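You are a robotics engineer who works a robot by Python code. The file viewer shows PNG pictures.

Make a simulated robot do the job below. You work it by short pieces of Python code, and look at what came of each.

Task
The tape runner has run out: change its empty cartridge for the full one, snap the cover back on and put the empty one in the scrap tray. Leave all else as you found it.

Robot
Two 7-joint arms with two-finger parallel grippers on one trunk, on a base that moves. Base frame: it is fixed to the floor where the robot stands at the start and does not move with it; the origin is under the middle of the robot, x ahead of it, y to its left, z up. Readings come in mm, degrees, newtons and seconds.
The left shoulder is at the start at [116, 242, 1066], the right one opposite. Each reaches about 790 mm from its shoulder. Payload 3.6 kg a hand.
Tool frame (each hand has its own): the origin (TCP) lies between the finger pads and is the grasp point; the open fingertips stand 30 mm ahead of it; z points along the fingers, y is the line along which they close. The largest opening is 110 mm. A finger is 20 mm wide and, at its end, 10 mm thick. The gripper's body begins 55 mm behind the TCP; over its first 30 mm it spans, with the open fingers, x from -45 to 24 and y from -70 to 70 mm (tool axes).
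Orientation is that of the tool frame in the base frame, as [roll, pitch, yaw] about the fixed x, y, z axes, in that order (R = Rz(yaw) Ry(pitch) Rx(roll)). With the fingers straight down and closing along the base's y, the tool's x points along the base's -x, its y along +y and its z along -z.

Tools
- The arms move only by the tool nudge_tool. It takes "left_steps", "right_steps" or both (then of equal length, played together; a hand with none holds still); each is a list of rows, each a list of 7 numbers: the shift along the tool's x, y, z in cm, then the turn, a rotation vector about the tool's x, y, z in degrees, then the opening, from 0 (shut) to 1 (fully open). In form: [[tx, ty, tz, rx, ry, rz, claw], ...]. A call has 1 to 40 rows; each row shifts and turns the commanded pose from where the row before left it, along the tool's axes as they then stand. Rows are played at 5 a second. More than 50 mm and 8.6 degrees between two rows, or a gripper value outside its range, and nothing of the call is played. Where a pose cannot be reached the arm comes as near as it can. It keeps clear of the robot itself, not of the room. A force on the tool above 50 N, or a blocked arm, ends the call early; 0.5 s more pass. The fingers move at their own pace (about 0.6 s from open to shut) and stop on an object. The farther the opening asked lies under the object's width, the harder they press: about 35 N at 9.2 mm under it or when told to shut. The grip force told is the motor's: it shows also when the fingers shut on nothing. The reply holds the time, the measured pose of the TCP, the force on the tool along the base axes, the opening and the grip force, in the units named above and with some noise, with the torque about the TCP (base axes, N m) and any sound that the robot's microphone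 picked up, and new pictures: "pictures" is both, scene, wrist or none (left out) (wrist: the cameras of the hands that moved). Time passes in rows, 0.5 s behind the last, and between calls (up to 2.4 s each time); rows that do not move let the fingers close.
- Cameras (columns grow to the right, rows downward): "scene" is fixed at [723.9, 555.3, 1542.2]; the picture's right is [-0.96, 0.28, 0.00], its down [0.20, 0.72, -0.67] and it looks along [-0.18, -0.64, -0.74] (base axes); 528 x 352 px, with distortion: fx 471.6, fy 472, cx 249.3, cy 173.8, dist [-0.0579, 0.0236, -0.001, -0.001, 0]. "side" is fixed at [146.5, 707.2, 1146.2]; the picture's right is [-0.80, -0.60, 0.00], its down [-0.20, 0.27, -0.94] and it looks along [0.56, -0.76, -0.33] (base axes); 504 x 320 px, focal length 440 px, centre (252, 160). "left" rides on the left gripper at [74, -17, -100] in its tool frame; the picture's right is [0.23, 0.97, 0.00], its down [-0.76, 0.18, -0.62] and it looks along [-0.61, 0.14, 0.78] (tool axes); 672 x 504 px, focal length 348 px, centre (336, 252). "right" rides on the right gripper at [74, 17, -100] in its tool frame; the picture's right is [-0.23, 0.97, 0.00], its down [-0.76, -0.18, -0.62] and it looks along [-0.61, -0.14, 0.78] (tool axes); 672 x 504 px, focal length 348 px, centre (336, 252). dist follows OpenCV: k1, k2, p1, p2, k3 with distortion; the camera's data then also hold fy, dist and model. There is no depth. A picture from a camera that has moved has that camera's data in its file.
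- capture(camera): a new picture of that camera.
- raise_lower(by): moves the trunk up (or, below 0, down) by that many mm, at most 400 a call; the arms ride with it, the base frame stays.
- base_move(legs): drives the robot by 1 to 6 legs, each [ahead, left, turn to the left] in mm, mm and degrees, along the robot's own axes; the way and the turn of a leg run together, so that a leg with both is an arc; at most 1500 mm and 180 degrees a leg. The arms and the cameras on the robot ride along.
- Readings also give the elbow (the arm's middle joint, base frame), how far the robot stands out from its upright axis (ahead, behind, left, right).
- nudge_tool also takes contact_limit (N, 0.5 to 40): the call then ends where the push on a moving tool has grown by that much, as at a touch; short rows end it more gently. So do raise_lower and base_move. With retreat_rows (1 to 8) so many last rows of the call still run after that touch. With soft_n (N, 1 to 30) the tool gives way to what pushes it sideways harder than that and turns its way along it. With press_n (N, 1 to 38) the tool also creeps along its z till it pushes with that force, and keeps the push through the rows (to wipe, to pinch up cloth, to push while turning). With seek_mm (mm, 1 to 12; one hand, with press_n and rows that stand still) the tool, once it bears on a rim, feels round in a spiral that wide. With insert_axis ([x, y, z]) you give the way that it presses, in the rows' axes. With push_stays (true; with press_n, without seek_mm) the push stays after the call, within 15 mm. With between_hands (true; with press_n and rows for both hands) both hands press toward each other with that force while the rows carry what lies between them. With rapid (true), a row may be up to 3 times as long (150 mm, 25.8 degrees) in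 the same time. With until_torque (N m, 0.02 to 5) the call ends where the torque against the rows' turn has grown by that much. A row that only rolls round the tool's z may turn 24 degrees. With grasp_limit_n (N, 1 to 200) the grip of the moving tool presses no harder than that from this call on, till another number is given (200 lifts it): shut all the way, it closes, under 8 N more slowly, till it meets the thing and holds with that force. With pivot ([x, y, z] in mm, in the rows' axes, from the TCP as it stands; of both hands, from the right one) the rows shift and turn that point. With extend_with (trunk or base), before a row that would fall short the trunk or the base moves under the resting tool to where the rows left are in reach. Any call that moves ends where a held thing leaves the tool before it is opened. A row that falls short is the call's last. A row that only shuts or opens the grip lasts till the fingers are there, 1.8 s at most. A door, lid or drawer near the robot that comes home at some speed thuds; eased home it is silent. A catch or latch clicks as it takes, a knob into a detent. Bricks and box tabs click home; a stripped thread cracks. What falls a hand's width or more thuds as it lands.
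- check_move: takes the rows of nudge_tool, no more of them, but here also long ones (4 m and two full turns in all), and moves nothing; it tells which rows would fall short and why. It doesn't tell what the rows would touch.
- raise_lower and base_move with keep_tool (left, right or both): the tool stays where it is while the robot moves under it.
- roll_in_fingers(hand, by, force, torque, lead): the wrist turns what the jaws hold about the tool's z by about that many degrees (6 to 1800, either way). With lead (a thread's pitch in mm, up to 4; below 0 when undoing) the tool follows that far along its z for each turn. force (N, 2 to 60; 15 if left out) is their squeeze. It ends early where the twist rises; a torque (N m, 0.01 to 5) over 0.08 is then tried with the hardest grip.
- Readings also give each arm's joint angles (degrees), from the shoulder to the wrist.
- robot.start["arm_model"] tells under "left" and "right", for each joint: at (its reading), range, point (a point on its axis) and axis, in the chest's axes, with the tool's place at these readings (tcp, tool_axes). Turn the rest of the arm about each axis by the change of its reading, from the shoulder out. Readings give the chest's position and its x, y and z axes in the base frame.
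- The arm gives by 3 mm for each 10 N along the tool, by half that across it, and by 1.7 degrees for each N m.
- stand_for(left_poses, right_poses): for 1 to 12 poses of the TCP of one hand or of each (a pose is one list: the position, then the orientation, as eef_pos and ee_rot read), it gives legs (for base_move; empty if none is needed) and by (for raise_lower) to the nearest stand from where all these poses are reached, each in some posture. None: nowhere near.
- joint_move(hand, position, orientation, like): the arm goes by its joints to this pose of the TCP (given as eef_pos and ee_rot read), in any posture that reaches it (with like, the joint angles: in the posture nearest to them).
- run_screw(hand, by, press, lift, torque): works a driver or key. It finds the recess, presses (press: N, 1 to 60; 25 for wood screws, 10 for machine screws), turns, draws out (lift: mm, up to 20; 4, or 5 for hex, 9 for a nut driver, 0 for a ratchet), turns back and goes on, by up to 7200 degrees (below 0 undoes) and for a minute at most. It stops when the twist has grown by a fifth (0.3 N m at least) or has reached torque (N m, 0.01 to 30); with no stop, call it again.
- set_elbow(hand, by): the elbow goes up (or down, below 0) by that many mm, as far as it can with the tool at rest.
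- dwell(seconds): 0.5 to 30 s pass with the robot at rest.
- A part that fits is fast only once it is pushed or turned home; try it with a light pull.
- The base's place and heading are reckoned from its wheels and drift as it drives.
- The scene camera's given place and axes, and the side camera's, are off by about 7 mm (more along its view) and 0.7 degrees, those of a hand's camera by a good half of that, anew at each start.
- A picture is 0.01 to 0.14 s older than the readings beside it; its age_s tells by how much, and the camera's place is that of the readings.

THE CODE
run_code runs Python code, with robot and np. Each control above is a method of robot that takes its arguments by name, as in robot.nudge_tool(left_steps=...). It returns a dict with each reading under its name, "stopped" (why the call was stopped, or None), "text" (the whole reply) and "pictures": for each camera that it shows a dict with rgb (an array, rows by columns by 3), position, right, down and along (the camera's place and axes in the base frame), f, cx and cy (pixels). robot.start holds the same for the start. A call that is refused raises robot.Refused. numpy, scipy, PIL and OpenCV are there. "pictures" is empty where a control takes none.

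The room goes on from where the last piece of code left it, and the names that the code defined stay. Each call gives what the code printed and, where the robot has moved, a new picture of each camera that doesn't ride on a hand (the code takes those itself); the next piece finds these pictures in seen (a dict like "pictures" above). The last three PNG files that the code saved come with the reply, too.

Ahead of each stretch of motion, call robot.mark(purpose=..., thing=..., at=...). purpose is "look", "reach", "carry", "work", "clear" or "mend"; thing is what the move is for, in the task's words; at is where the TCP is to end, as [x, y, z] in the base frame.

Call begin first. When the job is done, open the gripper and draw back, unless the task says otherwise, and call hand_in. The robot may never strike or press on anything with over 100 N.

Request:
begin()

```text
The code runs in /workdir/runs/start0.
t: 0.0
left_eef_pos: [489.5, 268.6, 1034.0]
left_ee_rot: [179.9, 0.0, 179.9]
left_force: [0.0, 0.0, -0.3]
left_ft_torque: [0.05, 0.0, 0.01]
left_opening: 110.0
left_finger_force: 0.1
left_joint angles: [128.3, 54.5, -89.5, 106.6, 156.2, -131.2, 102.2]
left_elbow: [305.9, 477.0, 1144.5]
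right_eef_pos: [377.9, -167.2, 978.6]
right_ee_rot: [-180.0, 0.0, 179.9]
right_force: [1.1, -0.2, -0.7]
right_ft_torque: [0.0, -0.03, 0.0]
right_opening: 109.8
right_finger_force: 0.1
right_joint angles: [114.1, 46.4, -75.7, 133.9, -115.2, 125.0, -133.9]
right_elbow: [347.9, -449.1, 1110.1]
trunk travel left (down, up): [-185.0, 578.0]
robot x, y, heading: [-1.9, -3.0, -0.1]
stands out: [544.0, 270.0, 545.0, 516.0]
chest position: [97.8, -1.2, 1070.6]
chest axes: [[0.9628, 0.0, -0.2702], [0.0, 1.0, 0.0], [0.2702, 0.0, 0.9628]]
at 0 s; pictures: scene, side
```

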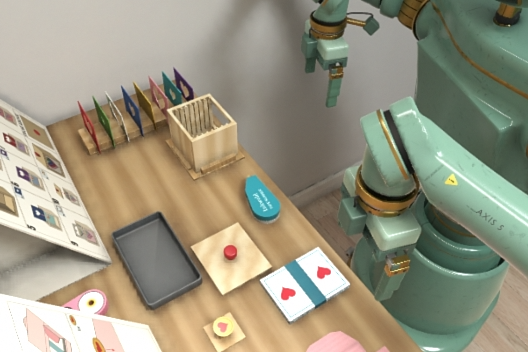

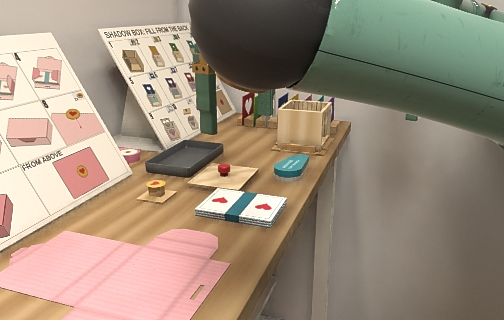

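```python
from PIL import Image
import cv2
print(robot.start.keys())
def save(p,name,scale=2,box=None):
    im=Image.fromarray(p['rgb'])
    if box: im=im.crop(box)
    im=im.resize((int(im.width*scale),int(im.height*scale)),Image.LANCZOS); im.save(name)
P=dict(robot.start['pictures'])
for c in ['left','right']:
    r=robot.capture(camera=c); P[c]=r['pictures'][c]
for c in P: print(c,{k:v for k,v in P[c].items() if k!='rgb'})
save(P['scene'],'a.png',3);save(P['left'],'b.png',2);save(P['right'],'c.png',2)
print(robot.start['arm_model'])
```

```text
dict_keys(['stopped', 'text', 't', 'left_eef_pos', 'left_ee_rot', 'left_force', 'left_ft_torque', 'left_opening', 'left_finger_force', 'left_joint angles', 'left_elbow', 'right_eef_pos', 'right_ee_rot', 'right_force', 'right_ft_torque', 'right_opening', 'right_finger_force', 'right_joint angles', 'right_elbow', 'trunk travel left (down, up)', 'robot x, y, heading', 'stands out', 'chest position', 'chest axes', 'pictures', 'arm_model'])
scene {'position': array([ 723.9,  555.3, 1542.2]), 'right': array([-0.9614,  0.2753,  0.    ]), 'down': array([ 0.205 ,  0.7161, -0.6672]), 'along': array([-0.1837, -0.6414, -0.7449]), 'f': 471.6, 'cx': 249.3, 'cy': 173.8, 'fy': 472.0, 'dist': array([-0.0579,  0.0236, -0.001 , -0.001 ,  0.    ]), 'model': 'radial', 'age_s': 0.046}
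right {'position': array([ 303.2, -148.1, 1078.5]), 'right': array([2.279e-01, 9.737e-01, 3.000e-04]), 'down': array([ 0.7616, -0.1784,  0.623 ]), 'along': array([ 0.6067, -0.1418, -0.7822]), 'f': 347.5, 'cx': 336.0, 'cy': 252.0, 'age_s': 0.039}
left {'position': array([ 415.9,  250.6, 1135.3]), 'right': array([-2.275e-01,  9.738e-01, -8.000e-04]), 'down': array([0.7616, 0.1785, 0.623 ]), 'along': array([ 0.6068,  0.1411, -0.7823]), 'f': 347.5, 'cx': 336.0, 'cy': 252.0, 'age_s': 0.055}
side {'position': array([ 146.5,  707.2, 1146.2]), 'right': array([-0.8026, -0.5965,  0.    ]), 'down': array([-0.1981,  0.2666, -0.9432]), 'along': array([ 0.5626, -0.757 , -0.3322]), 'f': 439.6, 'cx': 252.0, 'cy': 160.0, 'age_s': 0.047}
{'left': {'at': [128.31, 54.55, -89.55, 106.56, 156.18, -131.21, 102.21], 'range': [[-66.0, 170.0], [-23.0, 147.0], [-147.0, 147.0], [2.0, 144.0], [-164.0, 164.0], [-164.0, 164.0], [-172.0, 172.0]], 'point': [[19.3, 173.6, 0.1], [19.3, 241.7, 0.1], [61.8, 317.9, 33.8], [179.7, 478.9, 127.4], [241.7, 424.2, 177.4], [335.3, 269.9, 253.4], [350.2, 269.9, 200.4]], 'axis': [[0.0, -1.0, 0.0], [-0.6205, 0.0, 0.7842], [-0.4549, -0.8146, -0.3599], [0.6255, -0.0045, -0.7802], [-0.478, 0.7881, -0.3878], [-0.9502, 0.1825, 0.2524], [-0.2706, 0.0002, 0.9627]], 'slides': [False, False, False, False, False, False, False], 'tcp': [386.7, 269.8, 70.4], 'tool_axes': [[-0.9627, -0.0008, -0.2706], [-0.0007, 1.0, -0.0004], [0.2706, -0.0002, -0.9627]]}, 'right': {'at': [114.1, 46.4, -75.66, 133.91, -115.22, 125.03, -133.89], 'range': [[-66.0, 170.0], [-23.0, 147.0], [-147.0, 147.0], [2.0, 144.0], [-164.0, 164.0], [-164.0, 164.0], [-172.0, 172.0]], 'point': [[19.3, -173.7, 0.1], [19.3, -241.8, 0.1], [78.2, -309.5, 26.5], [231.4, -448.2, 103.0], [251.0, -359.2, 135.4], [241.6, -166.6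, 169.4], [256.4, -166.6, 116.5]], 'axis': [[0.0, -1.0, 0.0], [0.4088, 0.0, -0.9126], [0.6294, -0.7241, 0.2819], [-0.5598, -0.1709, 0.8108], [-0.0483, 0.9836, 0.1739], [-0.4657, 0.6006, -0.65], [0.2701, 0.0002, -0.9628]], 'slides': [False, False, False, False, False, False, False], 'tcp': [292.9, -166.6, -13.5], 'tool_axes': [[-0.9628, 0.0003, -0.2701], [0.0002, 1.0, 0.0003], [0.2701, 0.0002, -0.9628]]}}
at 0 s; pictures: a.png, b.png, c.png
```

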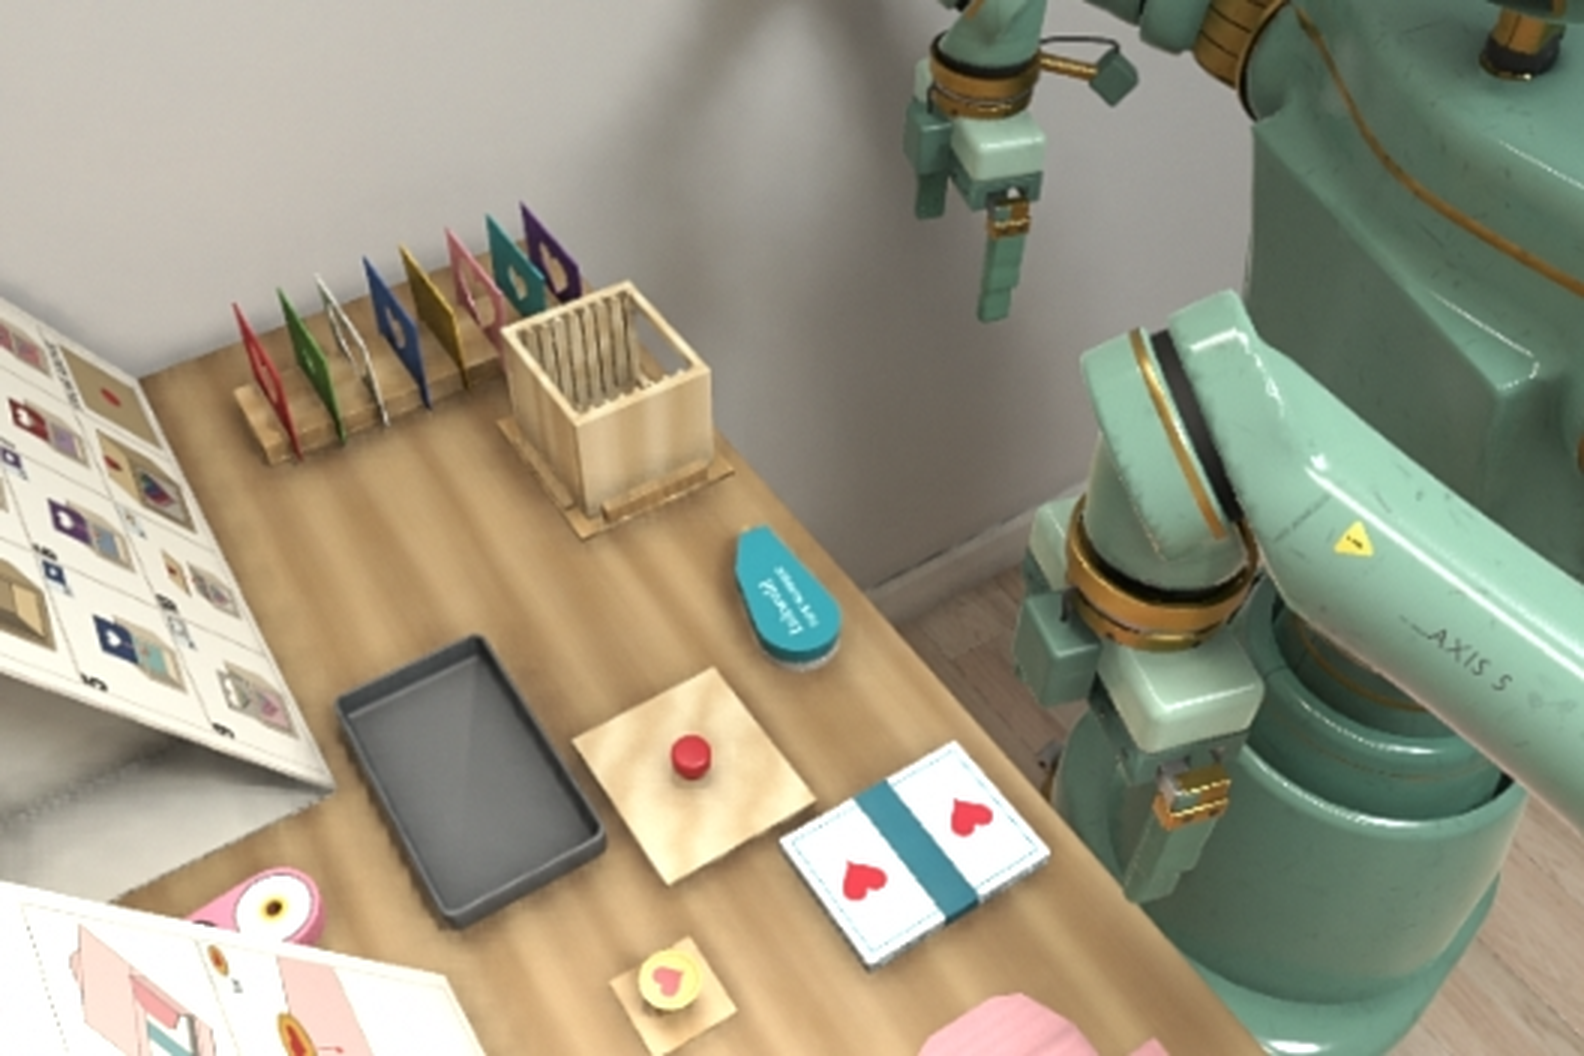

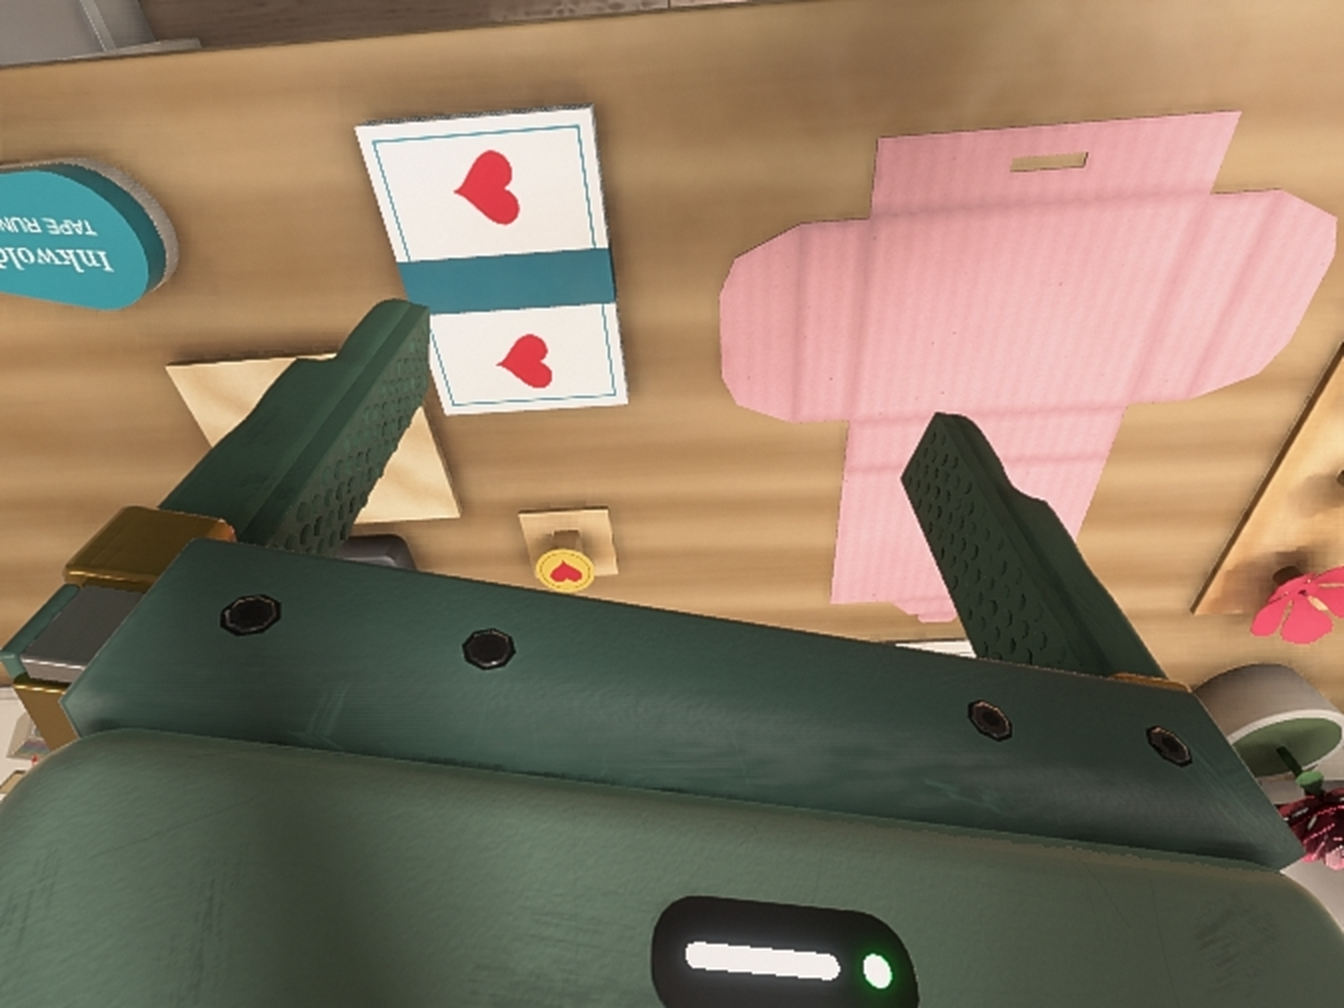

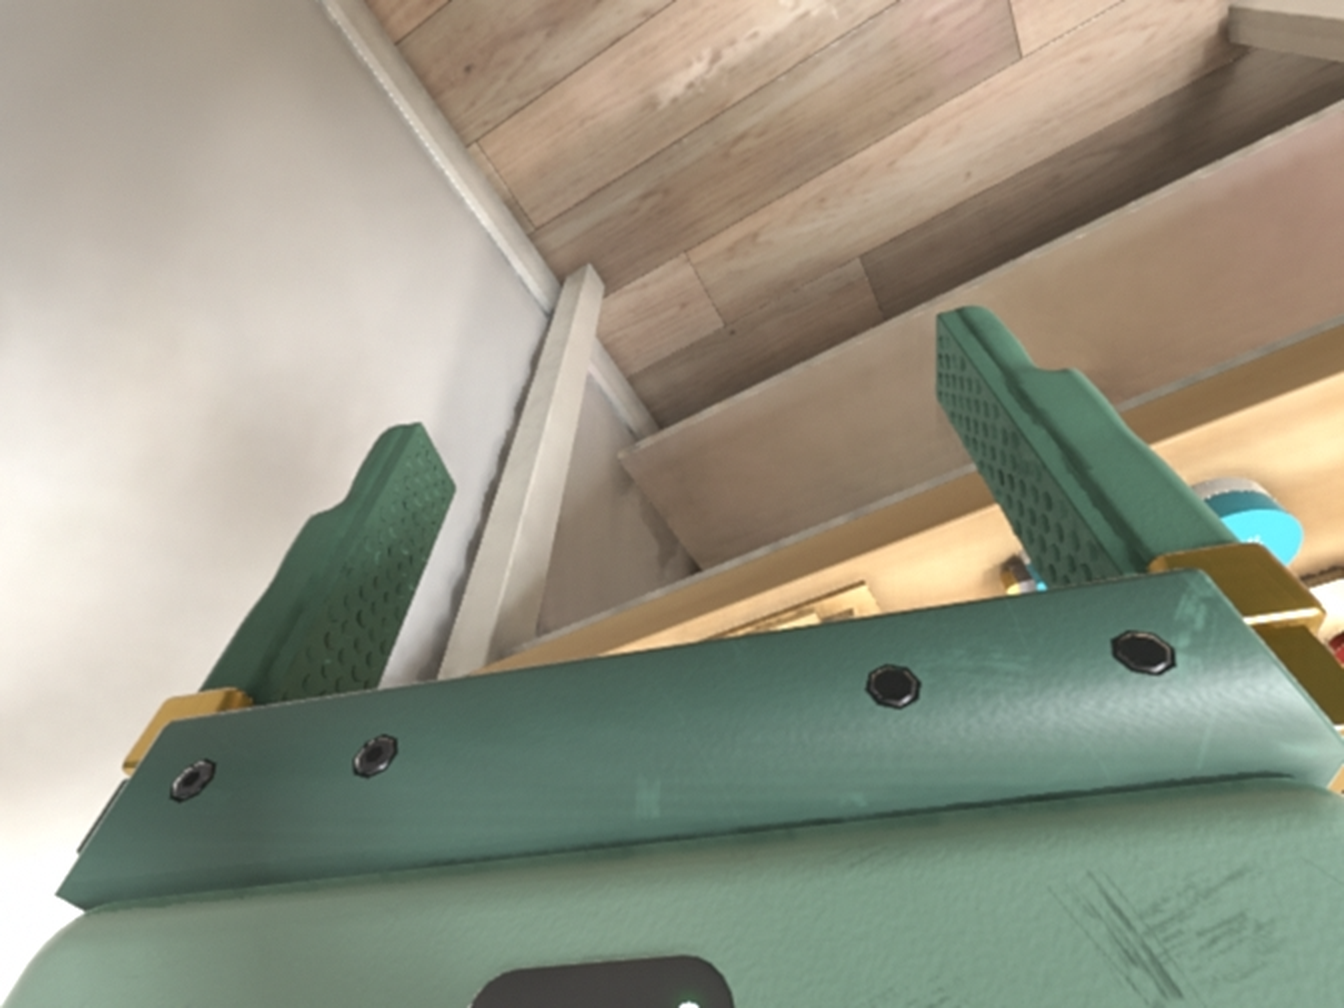

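```python
save(P['scene'],'a.png',10,(220,160,310,240));save(P['side'],'b.png',5,(100,120,330,240));save(P['left'],'c.png',8,(0,50,140,190))
```

```text
at 0 s; pictures: a.png, b.png, c.png
```

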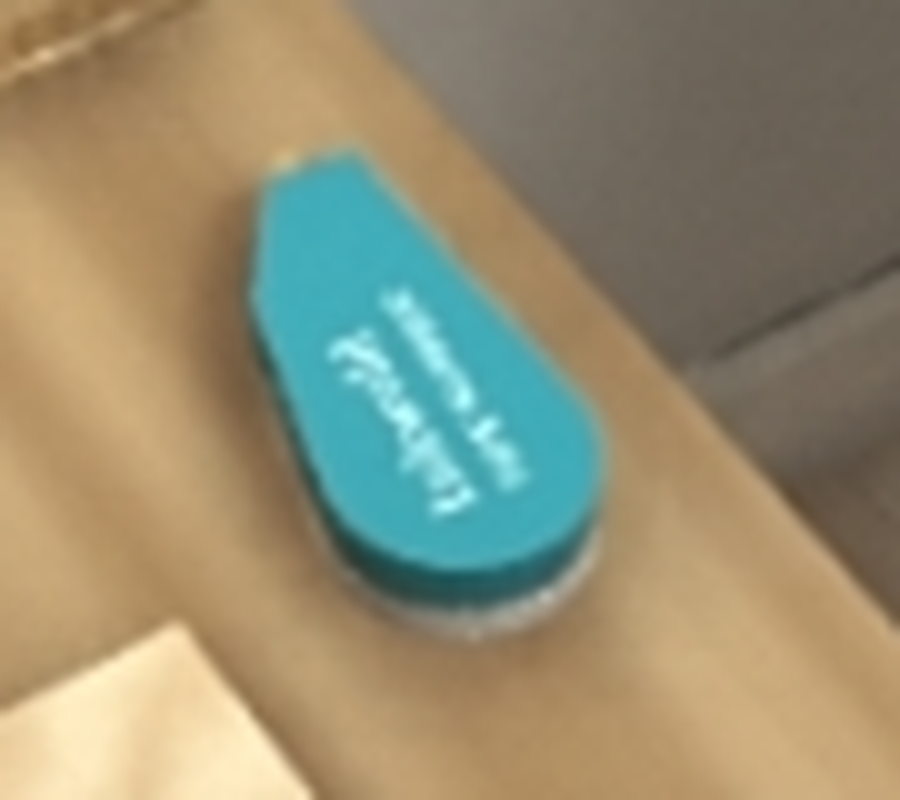

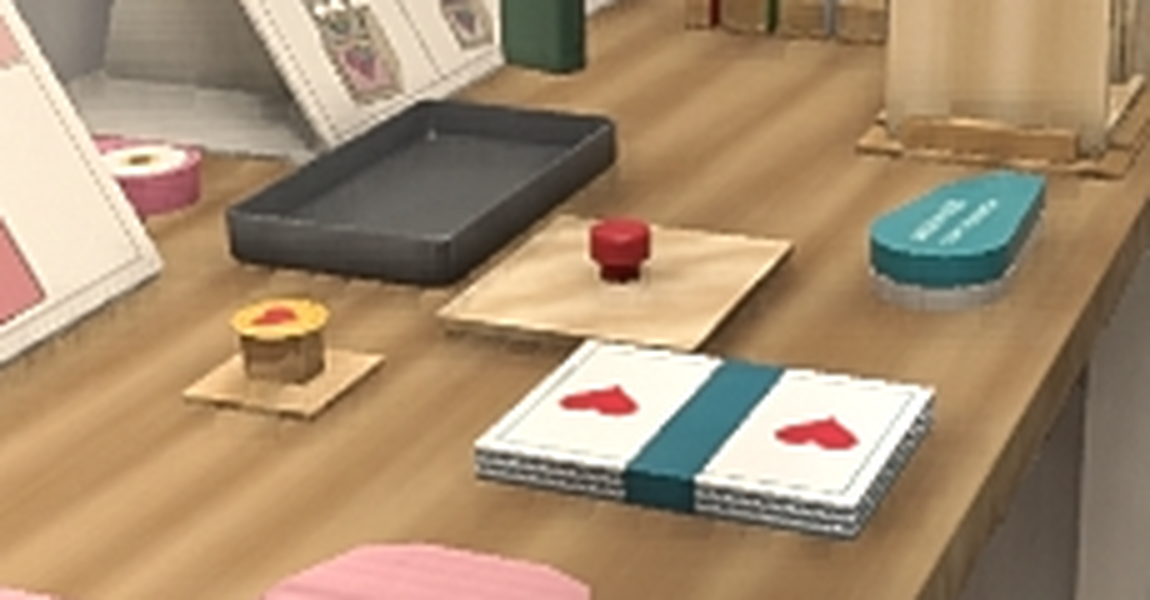

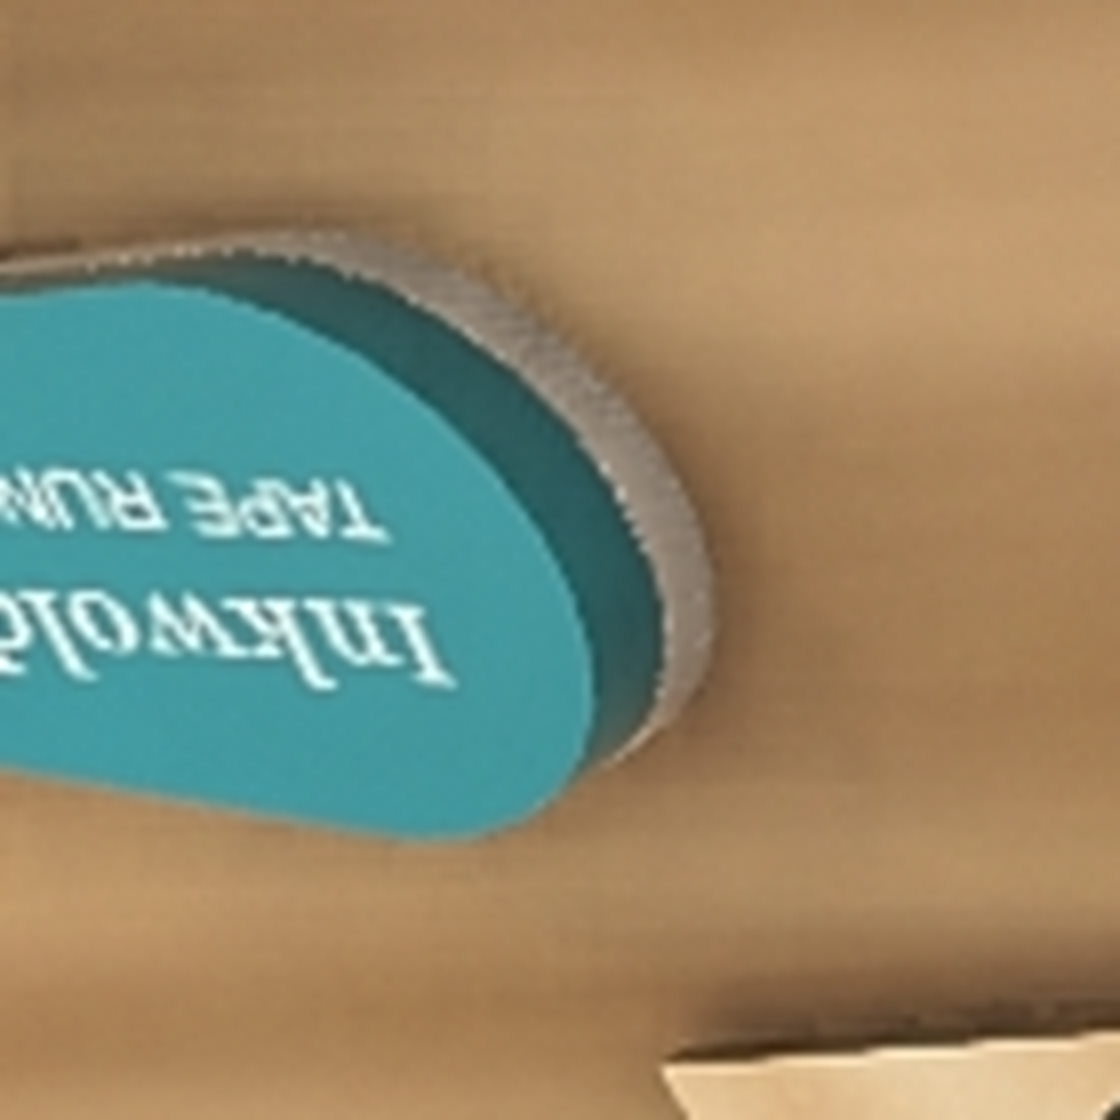

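```python
from scipy.spatial.transform import Rotation as Rot
np.set_printoptions(precision=2,suppress=True,linewidth=160)
def ray(p,u,v):
    x=(u-p['cx'])/p['f']; y=(v-p['cy'])/p.get('fy',p['f'])
    if 'dist' in p:
        K=np.array([[p['f'],0,p['cx']],[0,p['fy'],p['cy']],[0,0,1]])
        x,y=cv2.undistortPoints(np.array([[[u,v]]],float),K,np.array(p['dist']))[0,0]
    d=p['along']+x*p['right']+y*p['down']; return np.array(p['position'],float),d/np.linalg.norm(d)
def onz(p,u,v,z):
    o,d=ray(p,u,v); return o+d*(z-o[2])/d[2]
def proj(p,X):
    X=np.atleast_2d(X)-p['position']; z=X@p['along']; x=X@p['right']/z; y=X@p['down']/z
    if 'dist' in p:
        k1,k2,p1,p2,k3=p['dist']; r2=x*x+y*y; f=1+k1*r2+k2*r2**2+k3*r2**3
        x,y=x*f+2*p1*x*y+p2*(r2+2*x*x), y*f+p1*(r2+2*y*y)+2*p2*x*y
    return np.stack([p['cx']+p['f']*x,p['cy']+p.get('fy',p['f'])*y],-1)
def tri(*obs):
    A=np.zeros((3,3));b=np.zeros(3);rs=[ray(*o) for o in obs]
    for o,d in rs:
        M=np.eye(3)-np.outer(d,d);A+=M;b+=M@o
    X=np.linalg.solve(A,b)
    return X,[round(float(np.linalg.norm(np.cross(X-o,d))),1) for o,d in rs]
S,D,L,Rr=P['scene'],P['side'],P['left'],P['right']
def s3(x,y): return (S,x/3,y/3)
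def d5(x,y): return (D,100+x/5,120+y/5)
def l2(x,y): return (L,x/2,y/2)
print('card c1',tri(s3(953,741),d5(933,388),l2(356,127)))
print('card c2',tri(s3(1049,850),d5(856,507),l2(592,108)))
print('card c3',tri(s3(871,958),d5(475,444),l2(627,403)))
print('card c4',tri(s3(780,841),d5(588,341),l2(446,414)))
print('lid c1',tri(s3(714,668),d5(795,241),l2(166,366)))
print('lid c3',tri(s3(670,882),d5(440,315),l2(458,517)))
print('lid c4',tri(s3(573,741),d5(558,215)))
print('seal base',tri(s3(690,938),d5(385,356),l2(519,512)), tri(s3(736,1008),d5(308,414),l2(608,509)))
print('tray',tri(s3(476,634),d5(614,118)),tri(s3(337,703),d5(420,100)),tri(s3(455,918),d5(228,211)),tri(s3(604,833),d5(450,240)))
print('cart reel',tri(s3(273,907),d5(140,160)))
```

```text
card c1 (array([488.4 , 154.18, 854.09]), [3.7, 0.4, 3.9])
card c2 (array([463.5 , 234.75, 852.19]), [2.9, 0.3, 2.9])
card c3 (array([578.54, 269.36, 853.96]), [2.4, 1.9, 2.7])
card c4 (array([603.23, 189.27, 853.96]), [3.1, 1.1, 3.8])
lid c1 (array([606.49,  66.41, 853.02]), [2.7, 1.2, 3.6])
lid c3 (array([666.76, 196.15, 851.19]), [2.5, 1.9, 3.8])
lid c4 (array([697.84,  97.8 , 852.4 ]), [1.0, 1.0])
seal base (array([663.29, 226.67, 845.19]), [2.7, 0.6, 3.0]) (array([650.87, 272.04, 844.63]), [1.8, 1.7, 2.2])
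tray (array([739.39,  14.42, 863.87]), [0.7, 0.7]) (array([825.42,  44.23, 864.45]), [2.1, 2.1]) (array([778.27, 195.42, 864.72]), [0.7, 0.7]) (array([692.84, 165.01, 862.13]), [0.6, 0.6])
cart reel (array([870.92, 161.99, 858.7 ]), [2.3, 2.3])
at 0 s; pictures: none, as the robot has not moved
```

```python
def s10(x,y): return (S,220+x/10-.5,160+y/10-.5)
print('nose corner',tri(s10(355,148),d5(1046,176)), tri(s10(268,180),d5(1005,172)))
for n,pt in dict(n1=(355,148),n2=(268,180),sh=(251,298),s1=(325,505),e=(470,572),s2=(600,420),s3=(606,460)).items(): print(n,onz(*s10(*pt),865))
print('table edge',onz(*s3(870,590),842),onz(*s3(1250,1050),842), onz(*l2(0,68),842),onz(*l2(790,0),842))
print('board1 corner',tri(s3(334,789),d5(330,150)), onz(*s3(334,789),842), onz(*s3(140,380),842))
print('board1 top', tri(s3(0,665),(D,99,29)))
print('board2 bottom',onz(*d5(160,272),842))
print('board2 top', tri(s3(0,882),(D,48,34)))
print('board2 corner', onz(*s3(443,976),845))
print('table back edge', onz(*s3(120,900),842),onz(*s3(320,797),842))
save(S,'a.png',6,(0,190,200,352));save(D,'b.png',5,(0,20,250,220))
```

```text
nose corner (array([547.2 , -22.31, 866.07]), [0.3, 0.3]) (array([565.01, -20.53, 864.52]), [0.1, 0.1])
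n1 [546.7  -23.54 865.  ]
n2 [565.03 -20.25 865.  ]
sh [576.08   7.2  865.  ]
s1 [576.33  57.78 865.  ]
e [555.65  79.34 865.  ]
s2 [522.43  52.9  865.  ]
s3 [524.31  62.02 865.  ]
table edge [492.55  30.2  842.  ] [406.27 365.66 842.  ] [503.21  22.32 842.  ] [419.67 292.66 842.  ]
board1 corner (array([833.97,  92.16, 851.44]), [1.2, 1.2]) [834.98  84.6  842.  ] [ 943.45 -305.08  842.  ]
board1 top (array([ 914.56,  170.24, 1102.95]), [0.8, 0.8])
board2 bottom [795.96 216.72 842.  ]
board2 top (array([ 911.49,  271.36, 1100.5 ]), [6.1, 6.1])
board2 corner [790.3 214.9 845. ]
table back edge [954.02 123.63 842.  ] [843.18  87.76 842.  ]
at 0 s; pictures: a.png, b.png
```

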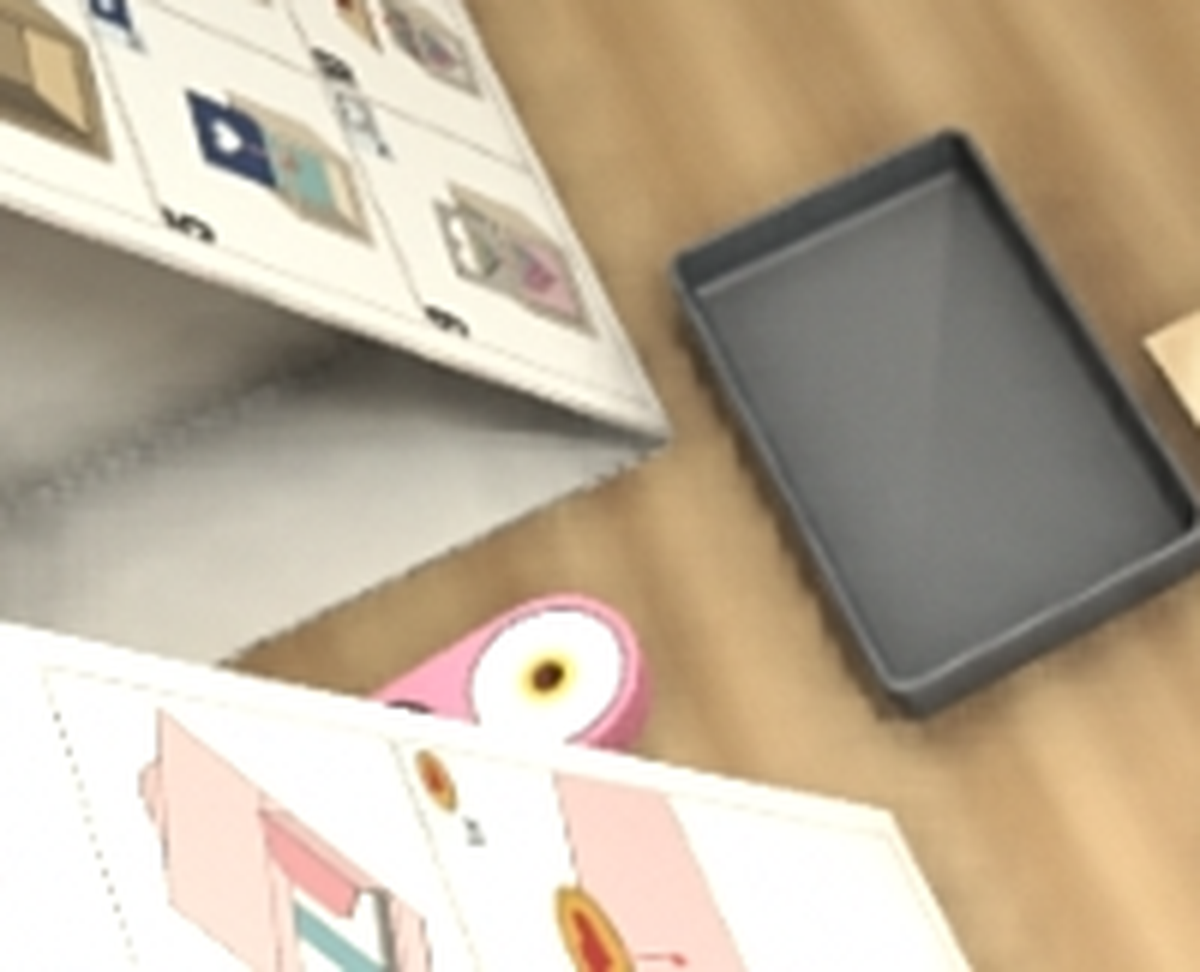

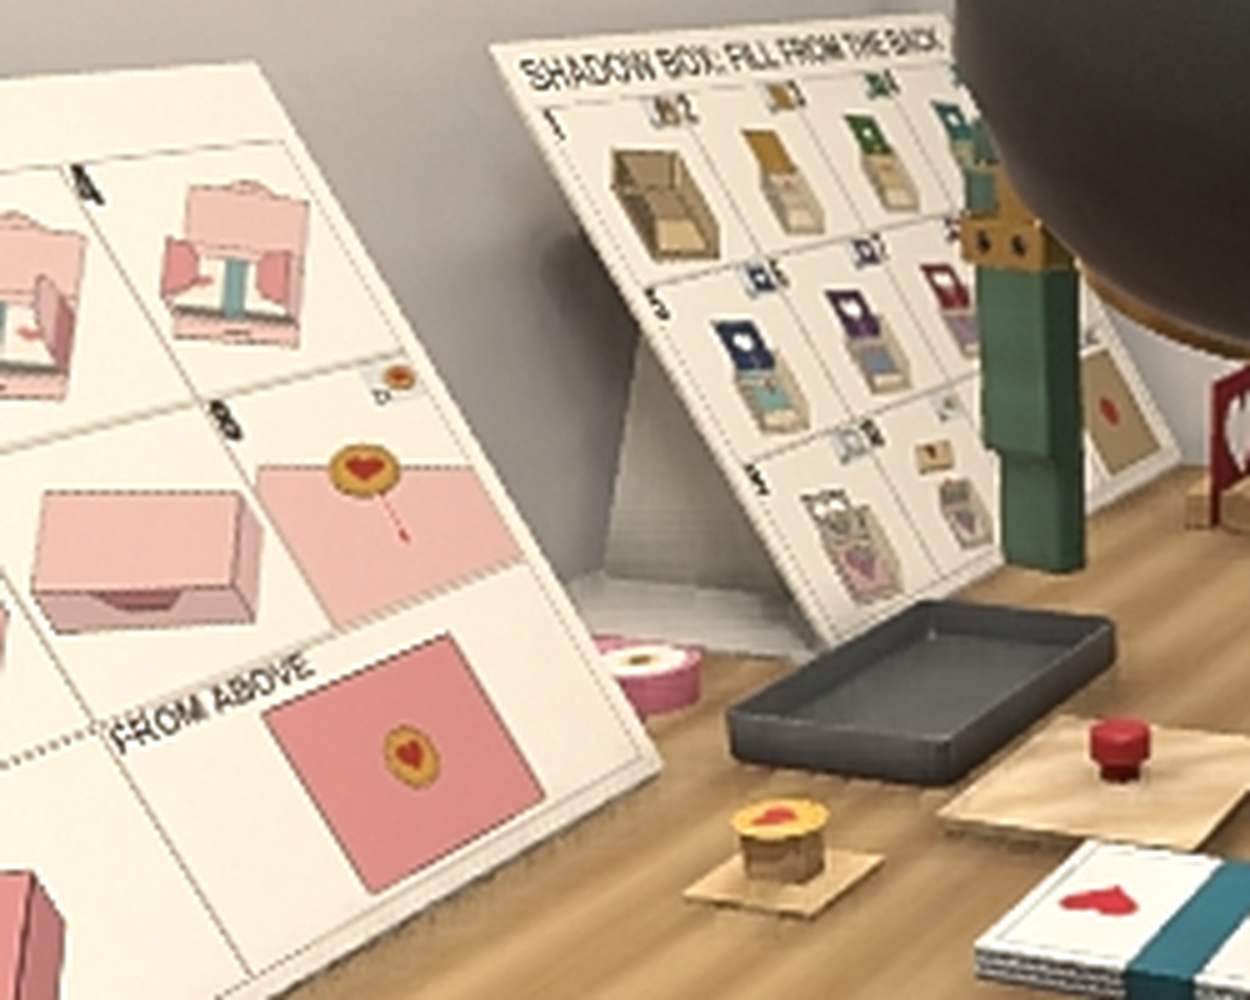

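```python
a=np.radians(17); U=np.array([np.cos(a),np.sin(a),0]); V=np.array([-np.sin(a),np.cos(a),0]); Z=np.array([0,0,1.])
def uv(X): return np.array([X@U,X@V,X[2]])
def plane(p,a,b):
    o,d1=ray(p,*a);_,d2=ray(p,*b);n=np.cross(d1,d2);return o,n/np.linalg.norm(n)
def onplane(p,u,v,o2,n):
    o,d=ray(p,u,v); return o+d*((o2-o)@n)/(d@n)
pl1=plane(S,(668/6,190+436/6),(0,190+205/6)); pl2=plane(S,(890/6,190+812/6),(0,190+622/6))
for px in [(490,46),(820,645)]: print('b1',uv(onplane(D,px[0]/5,20+px[1]/5,*pl1)))
for px in [(253,63),(660,762)]: print('b2',uv(onplane(D,px[0]/5,20+px[1]/5,*pl2)))
print(uv(np.array([870.92, 161.99, 858.7])))
def pose(r,h): return np.array(r[h+'_eef_pos'],float),Rot.from_euler('xyz',r[h+'_ee_rot'],degrees=True).as_matrix()
pl,Rl=pose(robot.start,'left')
LT=dict(L);LT['position']=Rl.T@(L['position']-pl)
for k in ['right','down','along']: LT[k]=Rl.T@L[k]
print(LT['position'])
for px in [(195,538),(1195,692),(65,700),(1298,858),(125,507),(65,575),(0,660),(100,730),(1290,875)]:
    print(px,onplane(LT,px[0]/2,px[1]/2,np.array([24,0,0]),np.array([1,0,0])),onplane(LT,px[0]/2,px[1]/2,np.array([18,0,0]),np.array([1,0,0])),onplane(LT,px[0]/2,px[1]/2,np.array([10,0,0]),np.array([1,0,0])))
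for px in [(430,308),(937,412),(902,478)]:
    print(px,onz(LT,px[0]/2,px[1]/2,30))
save(S,'a.png',7,(280,0,400,120));save(S,'b.png',6,(320,150,440,320));save(Rr,'c.png',8,(480,220,672,320))
```

```text
b1 [ 911.18  -83.61 1103.4 ]
b1 [755.08 -32.66 898.24]
b2 [1307.86 -382.57 1073.74]
b2 [ 922.18 -160.87  784.48]
[880.23 -99.72 858.7 ]
[  73.57  -17.95 -101.33]
(195, 538) [ 24.   -50.03 -54.9 ] [ 18.   -53.91 -49.28] [ 10.   -59.09 -41.79]
(1195, 692) [ 24.    53.48 -53.62] [ 18.    62.12 -47.85] [ 10.    73.65 -40.15]
(65, 700) [ 24.   -49.9  -71.98] [ 18.   -53.77 -68.43] [ 10.   -58.92 -63.69]
(1298, 858) [ 24.    51.86 -71.91] [ 18.    60.32 -68.35] [ 10.    71.58 -63.6 ]
(125, 507) [ 24.   -57.13 -52.54] [ 18.   -61.87 -46.63] [ 10.   -68.19 -38.76]
(65, 575) [ 24.   -56.67 -61.16] [ 18.   -61.36 -56.3 ] [ 10.   -67.6  -49.82]
(0, 660) [ 24.   -55.65 -69.56] [ 18.   -60.21 -65.71] [ 10.   -66.3  -60.59]
(100, 730) [ 24.   -46.55 -73.86] [ 18.   -50.01 -70.53] [ 10.   -54.62 -66.09]
(1290, 875) [ 24.    49.61 -73.62] [ 18.    57.79 -70.26] [ 10.    68.7  -65.79]
(430, 308) [  8.86 -52.14  30.  ]
(937, 412) [10.11 56.06 30.  ]
(902, 478) [-8.2  56.31 30.  ]
at 0 s; pictures: a.png, b.png, c.png
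```

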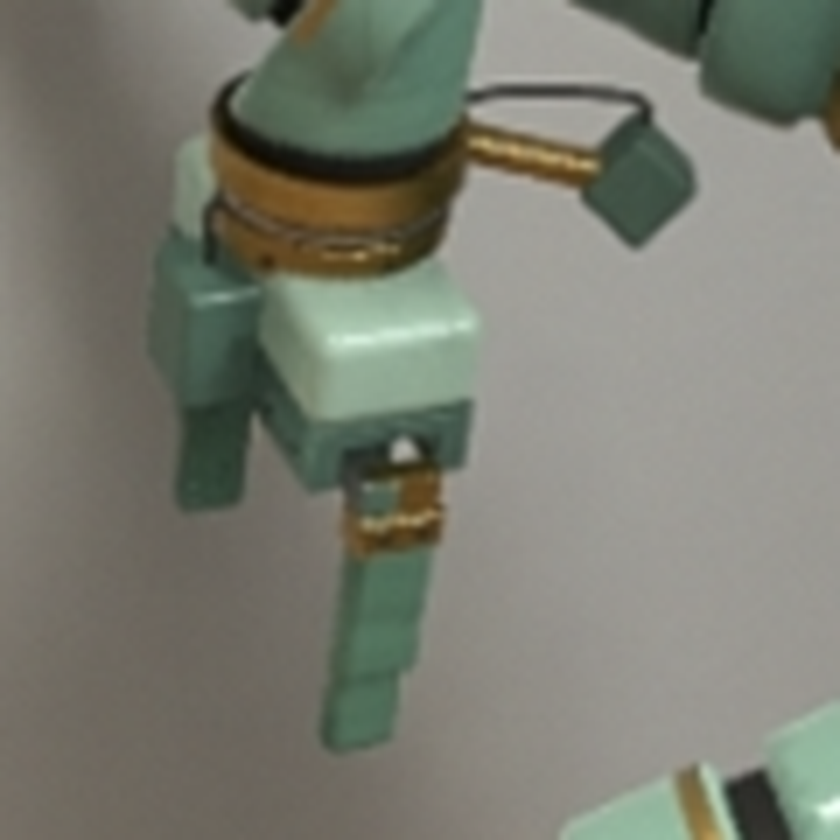

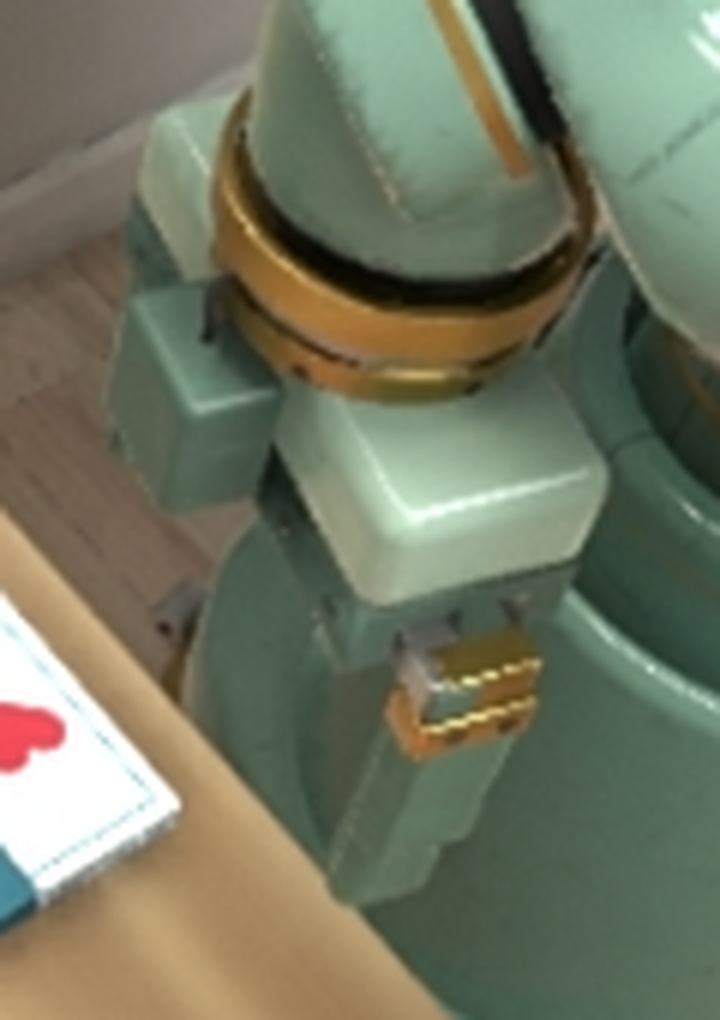

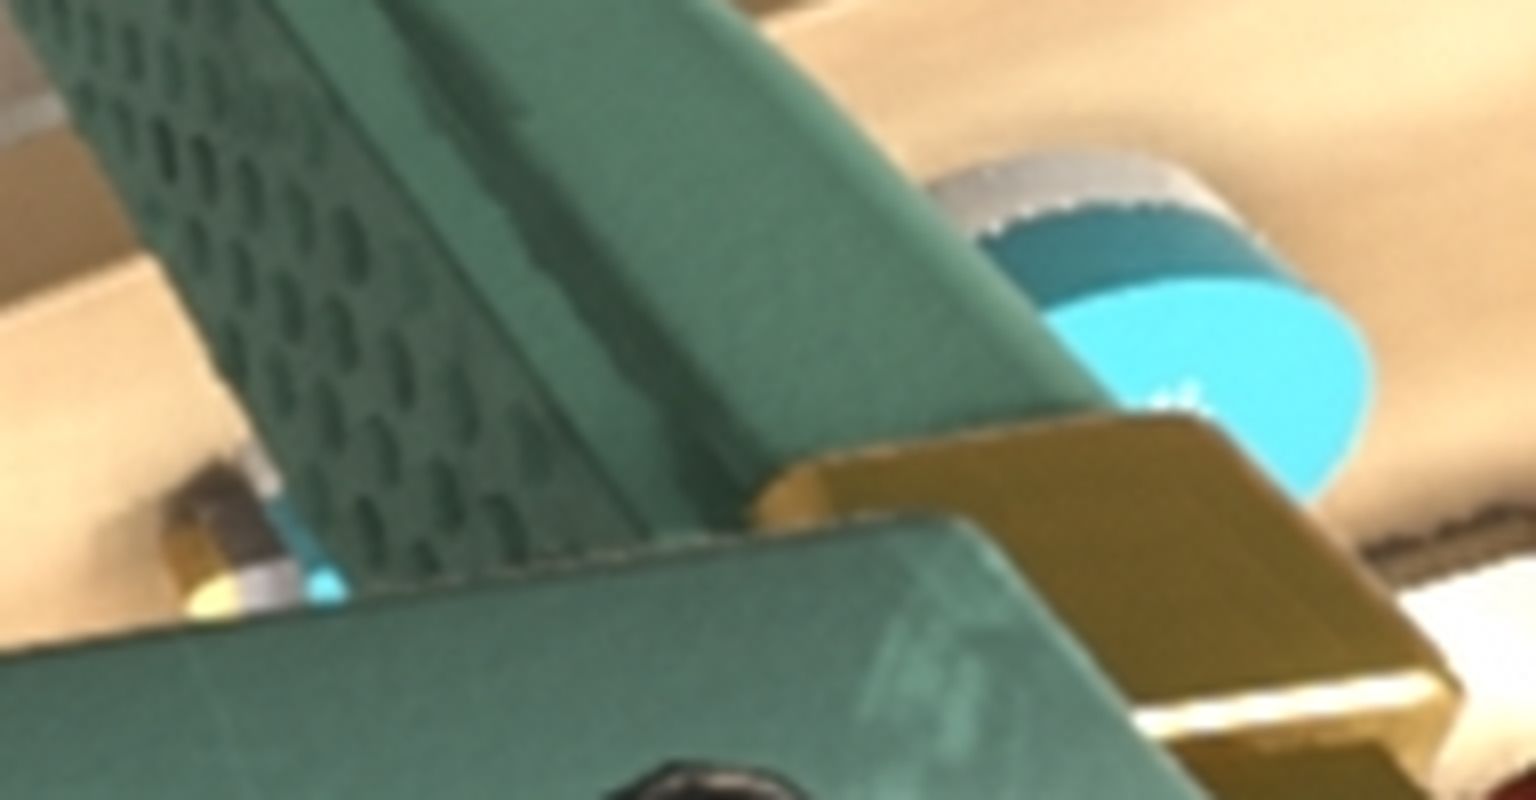

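```python
for px in [(490,46),(820,645),(640,325),(603,568)]: print('b1',uv(onplane(D,px[0]/5,20+px[1]/5,V*-162,V)))
for px in [(253,63),(660,762)]: print('b2',uv(onplane(D,px[0]/5,20+px[1]/5,V*-25,V)))
for px in [(668,436),(0,205)]: print('b1s',uv(onplane(S,px[0]/6,190+px[1]/6,V*-162,V)))
for px in [(890,812),(0,622)]: print('b2s',uv(onplane(S,px[0]/6,190+px[1]/6,V*-25,V)))
for px in [(372,697),(520,604),(565,592),(620,610),(640,665),(600,735),(547,678),(408,703)]: print('cart',uv(onz(S,px[0]/6-.5,190+px[1]/6-.5,858)))
def ori(head,tilt=0,camtop=False):
    # head: horizontal direction (deg) toward which fingers lean; camera on the near side unless camtop
    h=np.radians(head);t=np.radians(tilt);f=np.array([np.cos(h),np.sin(h),0])
    z=f*np.sin(t)-Z*np.cos(t); x=-(f*np.cos(t)+Z*np.sin(t))
    if camtop:x=-x
    return np.stack([x,np.cross(z,x),z],1)
def eul(R): return list(map(float,Rot.from_matrix(R).as_euler('xyz',degrees=True)))
def P6(p,R): return list(map(float,p))+eul(R)
for tilt in [0,15,30,45]:
  for ct in [False,True]:
    lp=[P6([871,162,872],ori(17,tilt,ct)),P6([550,45,875],ori(-85,tilt,ct)),P6([760,105,890],ori(-20,tilt,ct))]
    rp=[P6([550,45,885],ori(95,0)),P6([500,-100,1000],ori(95,0))]
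    try:
        r=robot.stand_for(left_poses=lp,right_poses=rp); print(tilt,ct,r['text'])
    except Exception as e: print(tilt,ct,e)
```

```text
b1 [ 972.87 -162.   1098.73]
b1 [ 834.34 -162.    850.09]
b1 [ 911.63 -162.    985.35]
b1 [ 943.28 -162.    874.53]
b2 [ 969.66  -25.   1099.24]
b2 [823.77 -25.   846.35]
b1s [ 823.1  -162.    844.67]
b1s [ 934.78 -162.   1040.09]
b2s [817.72 -25.   844.99]
b2s [ 950.65  -25.   1084.62]
cart [ 920.31 -121.77  858.  ]
cart [ 877.65 -126.69  858.  ]
cart [ 866.09 -123.58  858.  ]
cart [ 855.53 -110.53  858.  ]
cart [857.06 -92.5  858.  ]
cart [873.37 -79.41 858.  ]
cart [ 879.26 -102.19  858.  ]
cart [ 912.81 -115.02  858.  ]
0 False legs: [[225.0, 75.0, 0.0], [0.0, 0.0, -15.0]]
by: 0.0
0 True legs: [[225.0, 75.0, 0.0], [0.0, 0.0, -15.0]]
by: 0.0
15 False legs: [[150.0, 75.0, 0.0], [0.0, 0.0, -15.0]]
by: -100.0
15 True legs: [[150.0, 75.0, 0.0], [0.0, 0.0, -15.0]]
by: -100.0
30 False legs: [[150.0, -75.0, 0.0]]
by: -100.0
30 True legs: [[150.0, -75.0, 0.0]]
by: -100.0
45 False legs: [[150.0, -75.0, 0.0]]
by: 0.0
45 True legs: [[150.0, -75.0, 0.0]]
by: 0.0
at 0 s; pictures: scene, side
```

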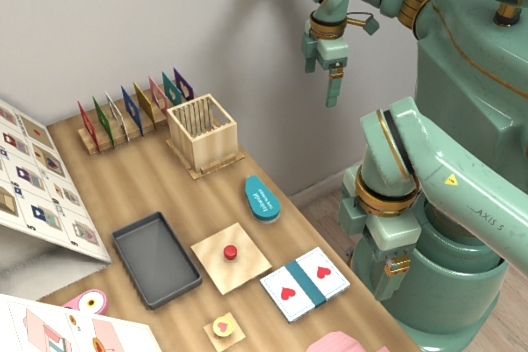

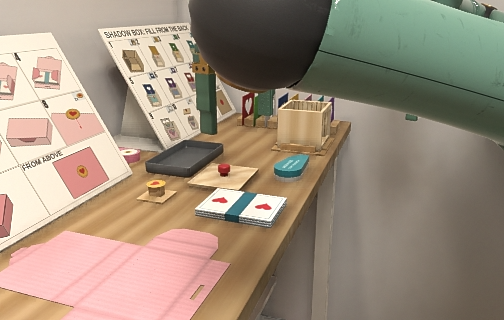

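```python
for px in [(905,625),(1035,555)]: print('wall floor',uv(onz(*s3(*px),0)))
for px in [(365,0),(555,275),(660,425)]: print('wall floor R',uv(onz(Rr,px[0]/2,px[1]/2,0)))
print('leg',uv(onz(Rr,590/2,265/2,0)))
for px in [(140,380),(520,243)]: print('table end',uv(onz(*s3(*px),842)))
for px in [(620,455),(1344,100)]: print('shelf',uv(onplane(Rr,px[0]/2,px[1]/2,U*510,U)))
print(uv(np.array(robot.start['right_elbow'])))
AM=robot.start['arm_model']
def fk(h,q,cp,cA):
    m=AM[h];R=np.eye(3);t=np.zeros(3);pts=[]
    for i in range(7):
        p=np.array(m['point'][i]);ax=np.array(m['axis'][i]);ax=ax/np.linalg.norm(ax)
        pts.append(R@p+t)
        Ri=Rot.from_rotvec(ax*np.radians(q[i]-m['at'][i])).as_matrix()
        t=t+R@(p-Ri@p);R=R@Ri
    C=np.array(cA).T
    return cp+C@(R@np.array(m['tcp'])+t),C@R@np.array(m['tool_axes']).T,[cp+C@x for x in pts]
st=robot.start
for h in ['left','right']:
    print(fk(h,st[h+'_joint angles'],np.array(st['chest position']),st['chest axes']))
```

```text
wall floor [  25.45 -561.36    0.  ]
wall floor [-208.15 -560.29    0.  ]
wall floor R [  94.92 -588.29    0.  ]
wall floor R [ 499.29 -589.52    0.  ]
wall floor R [ 819.64 -588.35    0.  ]
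leg [ 513.88 -533.05    0.  ]
table end [ 813.03 -567.58  842.  ]
table end [ 503.44 -560.46  842.  ]
shelf [ 510.   -433.51  598.71]
shelf [510.    83.04 601.53]
[ 201.39 -531.19 1110.1 ]
(array([ 488.99,  268.07, 1034.03]), array([[-1.,  0.,  0.],
       [ 0.,  1., -0.],
       [-0., -0., -1.]]), [array([ 116.41,  172.4 , 1065.48]), array([ 116.41,  240.5 , 1065.48]), array([ 166.5 ,  316.65, 1086.46]), array([ 305.43,  477.52, 1144.78]), array([ 378.53,  422.7 , 1176.2 ]), array([ 488.9 ,  268.21, 1224.11]), array([ 488.94,  268.2 , 1169.06])])
(array([ 376.15, -167.8 ,  978.31]), array([[-1.,  0., -0.],
       [ 0.,  1.,  0.],
       [ 0.,  0., -1.]]), [array([ 116.41, -174.9 , 1065.48]), array([ 116.41, -243.  , 1065.48]), array([ 180.25, -310.7 , 1074.98]), array([ 348.43, -449.4 , 1107.23]), array([ 376.09, -360.39, 1133.07]), array([ 376.29, -167.78, 1168.27]), array([ 376.21, -167.78, 1113.33])])
at 0 s; pictures: none, as the robot has not moved
```

```python
r=robot.check_move(left_steps=[[0,0,16,0,0,0,1]]+[[-2,0,0,0,0,0,1]]*16); print(r['text']); print(r.keys())
r=robot.check_move(right_steps=[[0,0,10,0,0,0,1]]+[[-2,0,0,0,0,0,1]]*22); print(r['text'])
```

```text
left hand would fall short: row 13, 14, 15, 16, 17 (row 13: the arm is stretched; short by 10.0 mm and 0.0 degrees; no clear posture reaches the last pose from here; it does with the base 100.0 mm ahead and 0.0 to the left and the trunk moved by -150.0; with extend_with the robot looks for a place from which the rows are in reach)
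dict_keys(['stopped', 'text', 'left hand would fall short', 'pictures'])
right hand would fall short: row 16, 17, 18, 19, 20, 21, 22, 23 (row 16: joint 7 at its end (1 is at the shoulder); short by 9.0 mm and 0.0 degrees; no clear posture reaches the last pose from here; it does with the base 100.0 mm ahead and 0.0 to the left and the trunk moved by -150.0; with extend_with the robot looks for a place from which the rows are in reach)
at 0 s; pictures: scene, side
```

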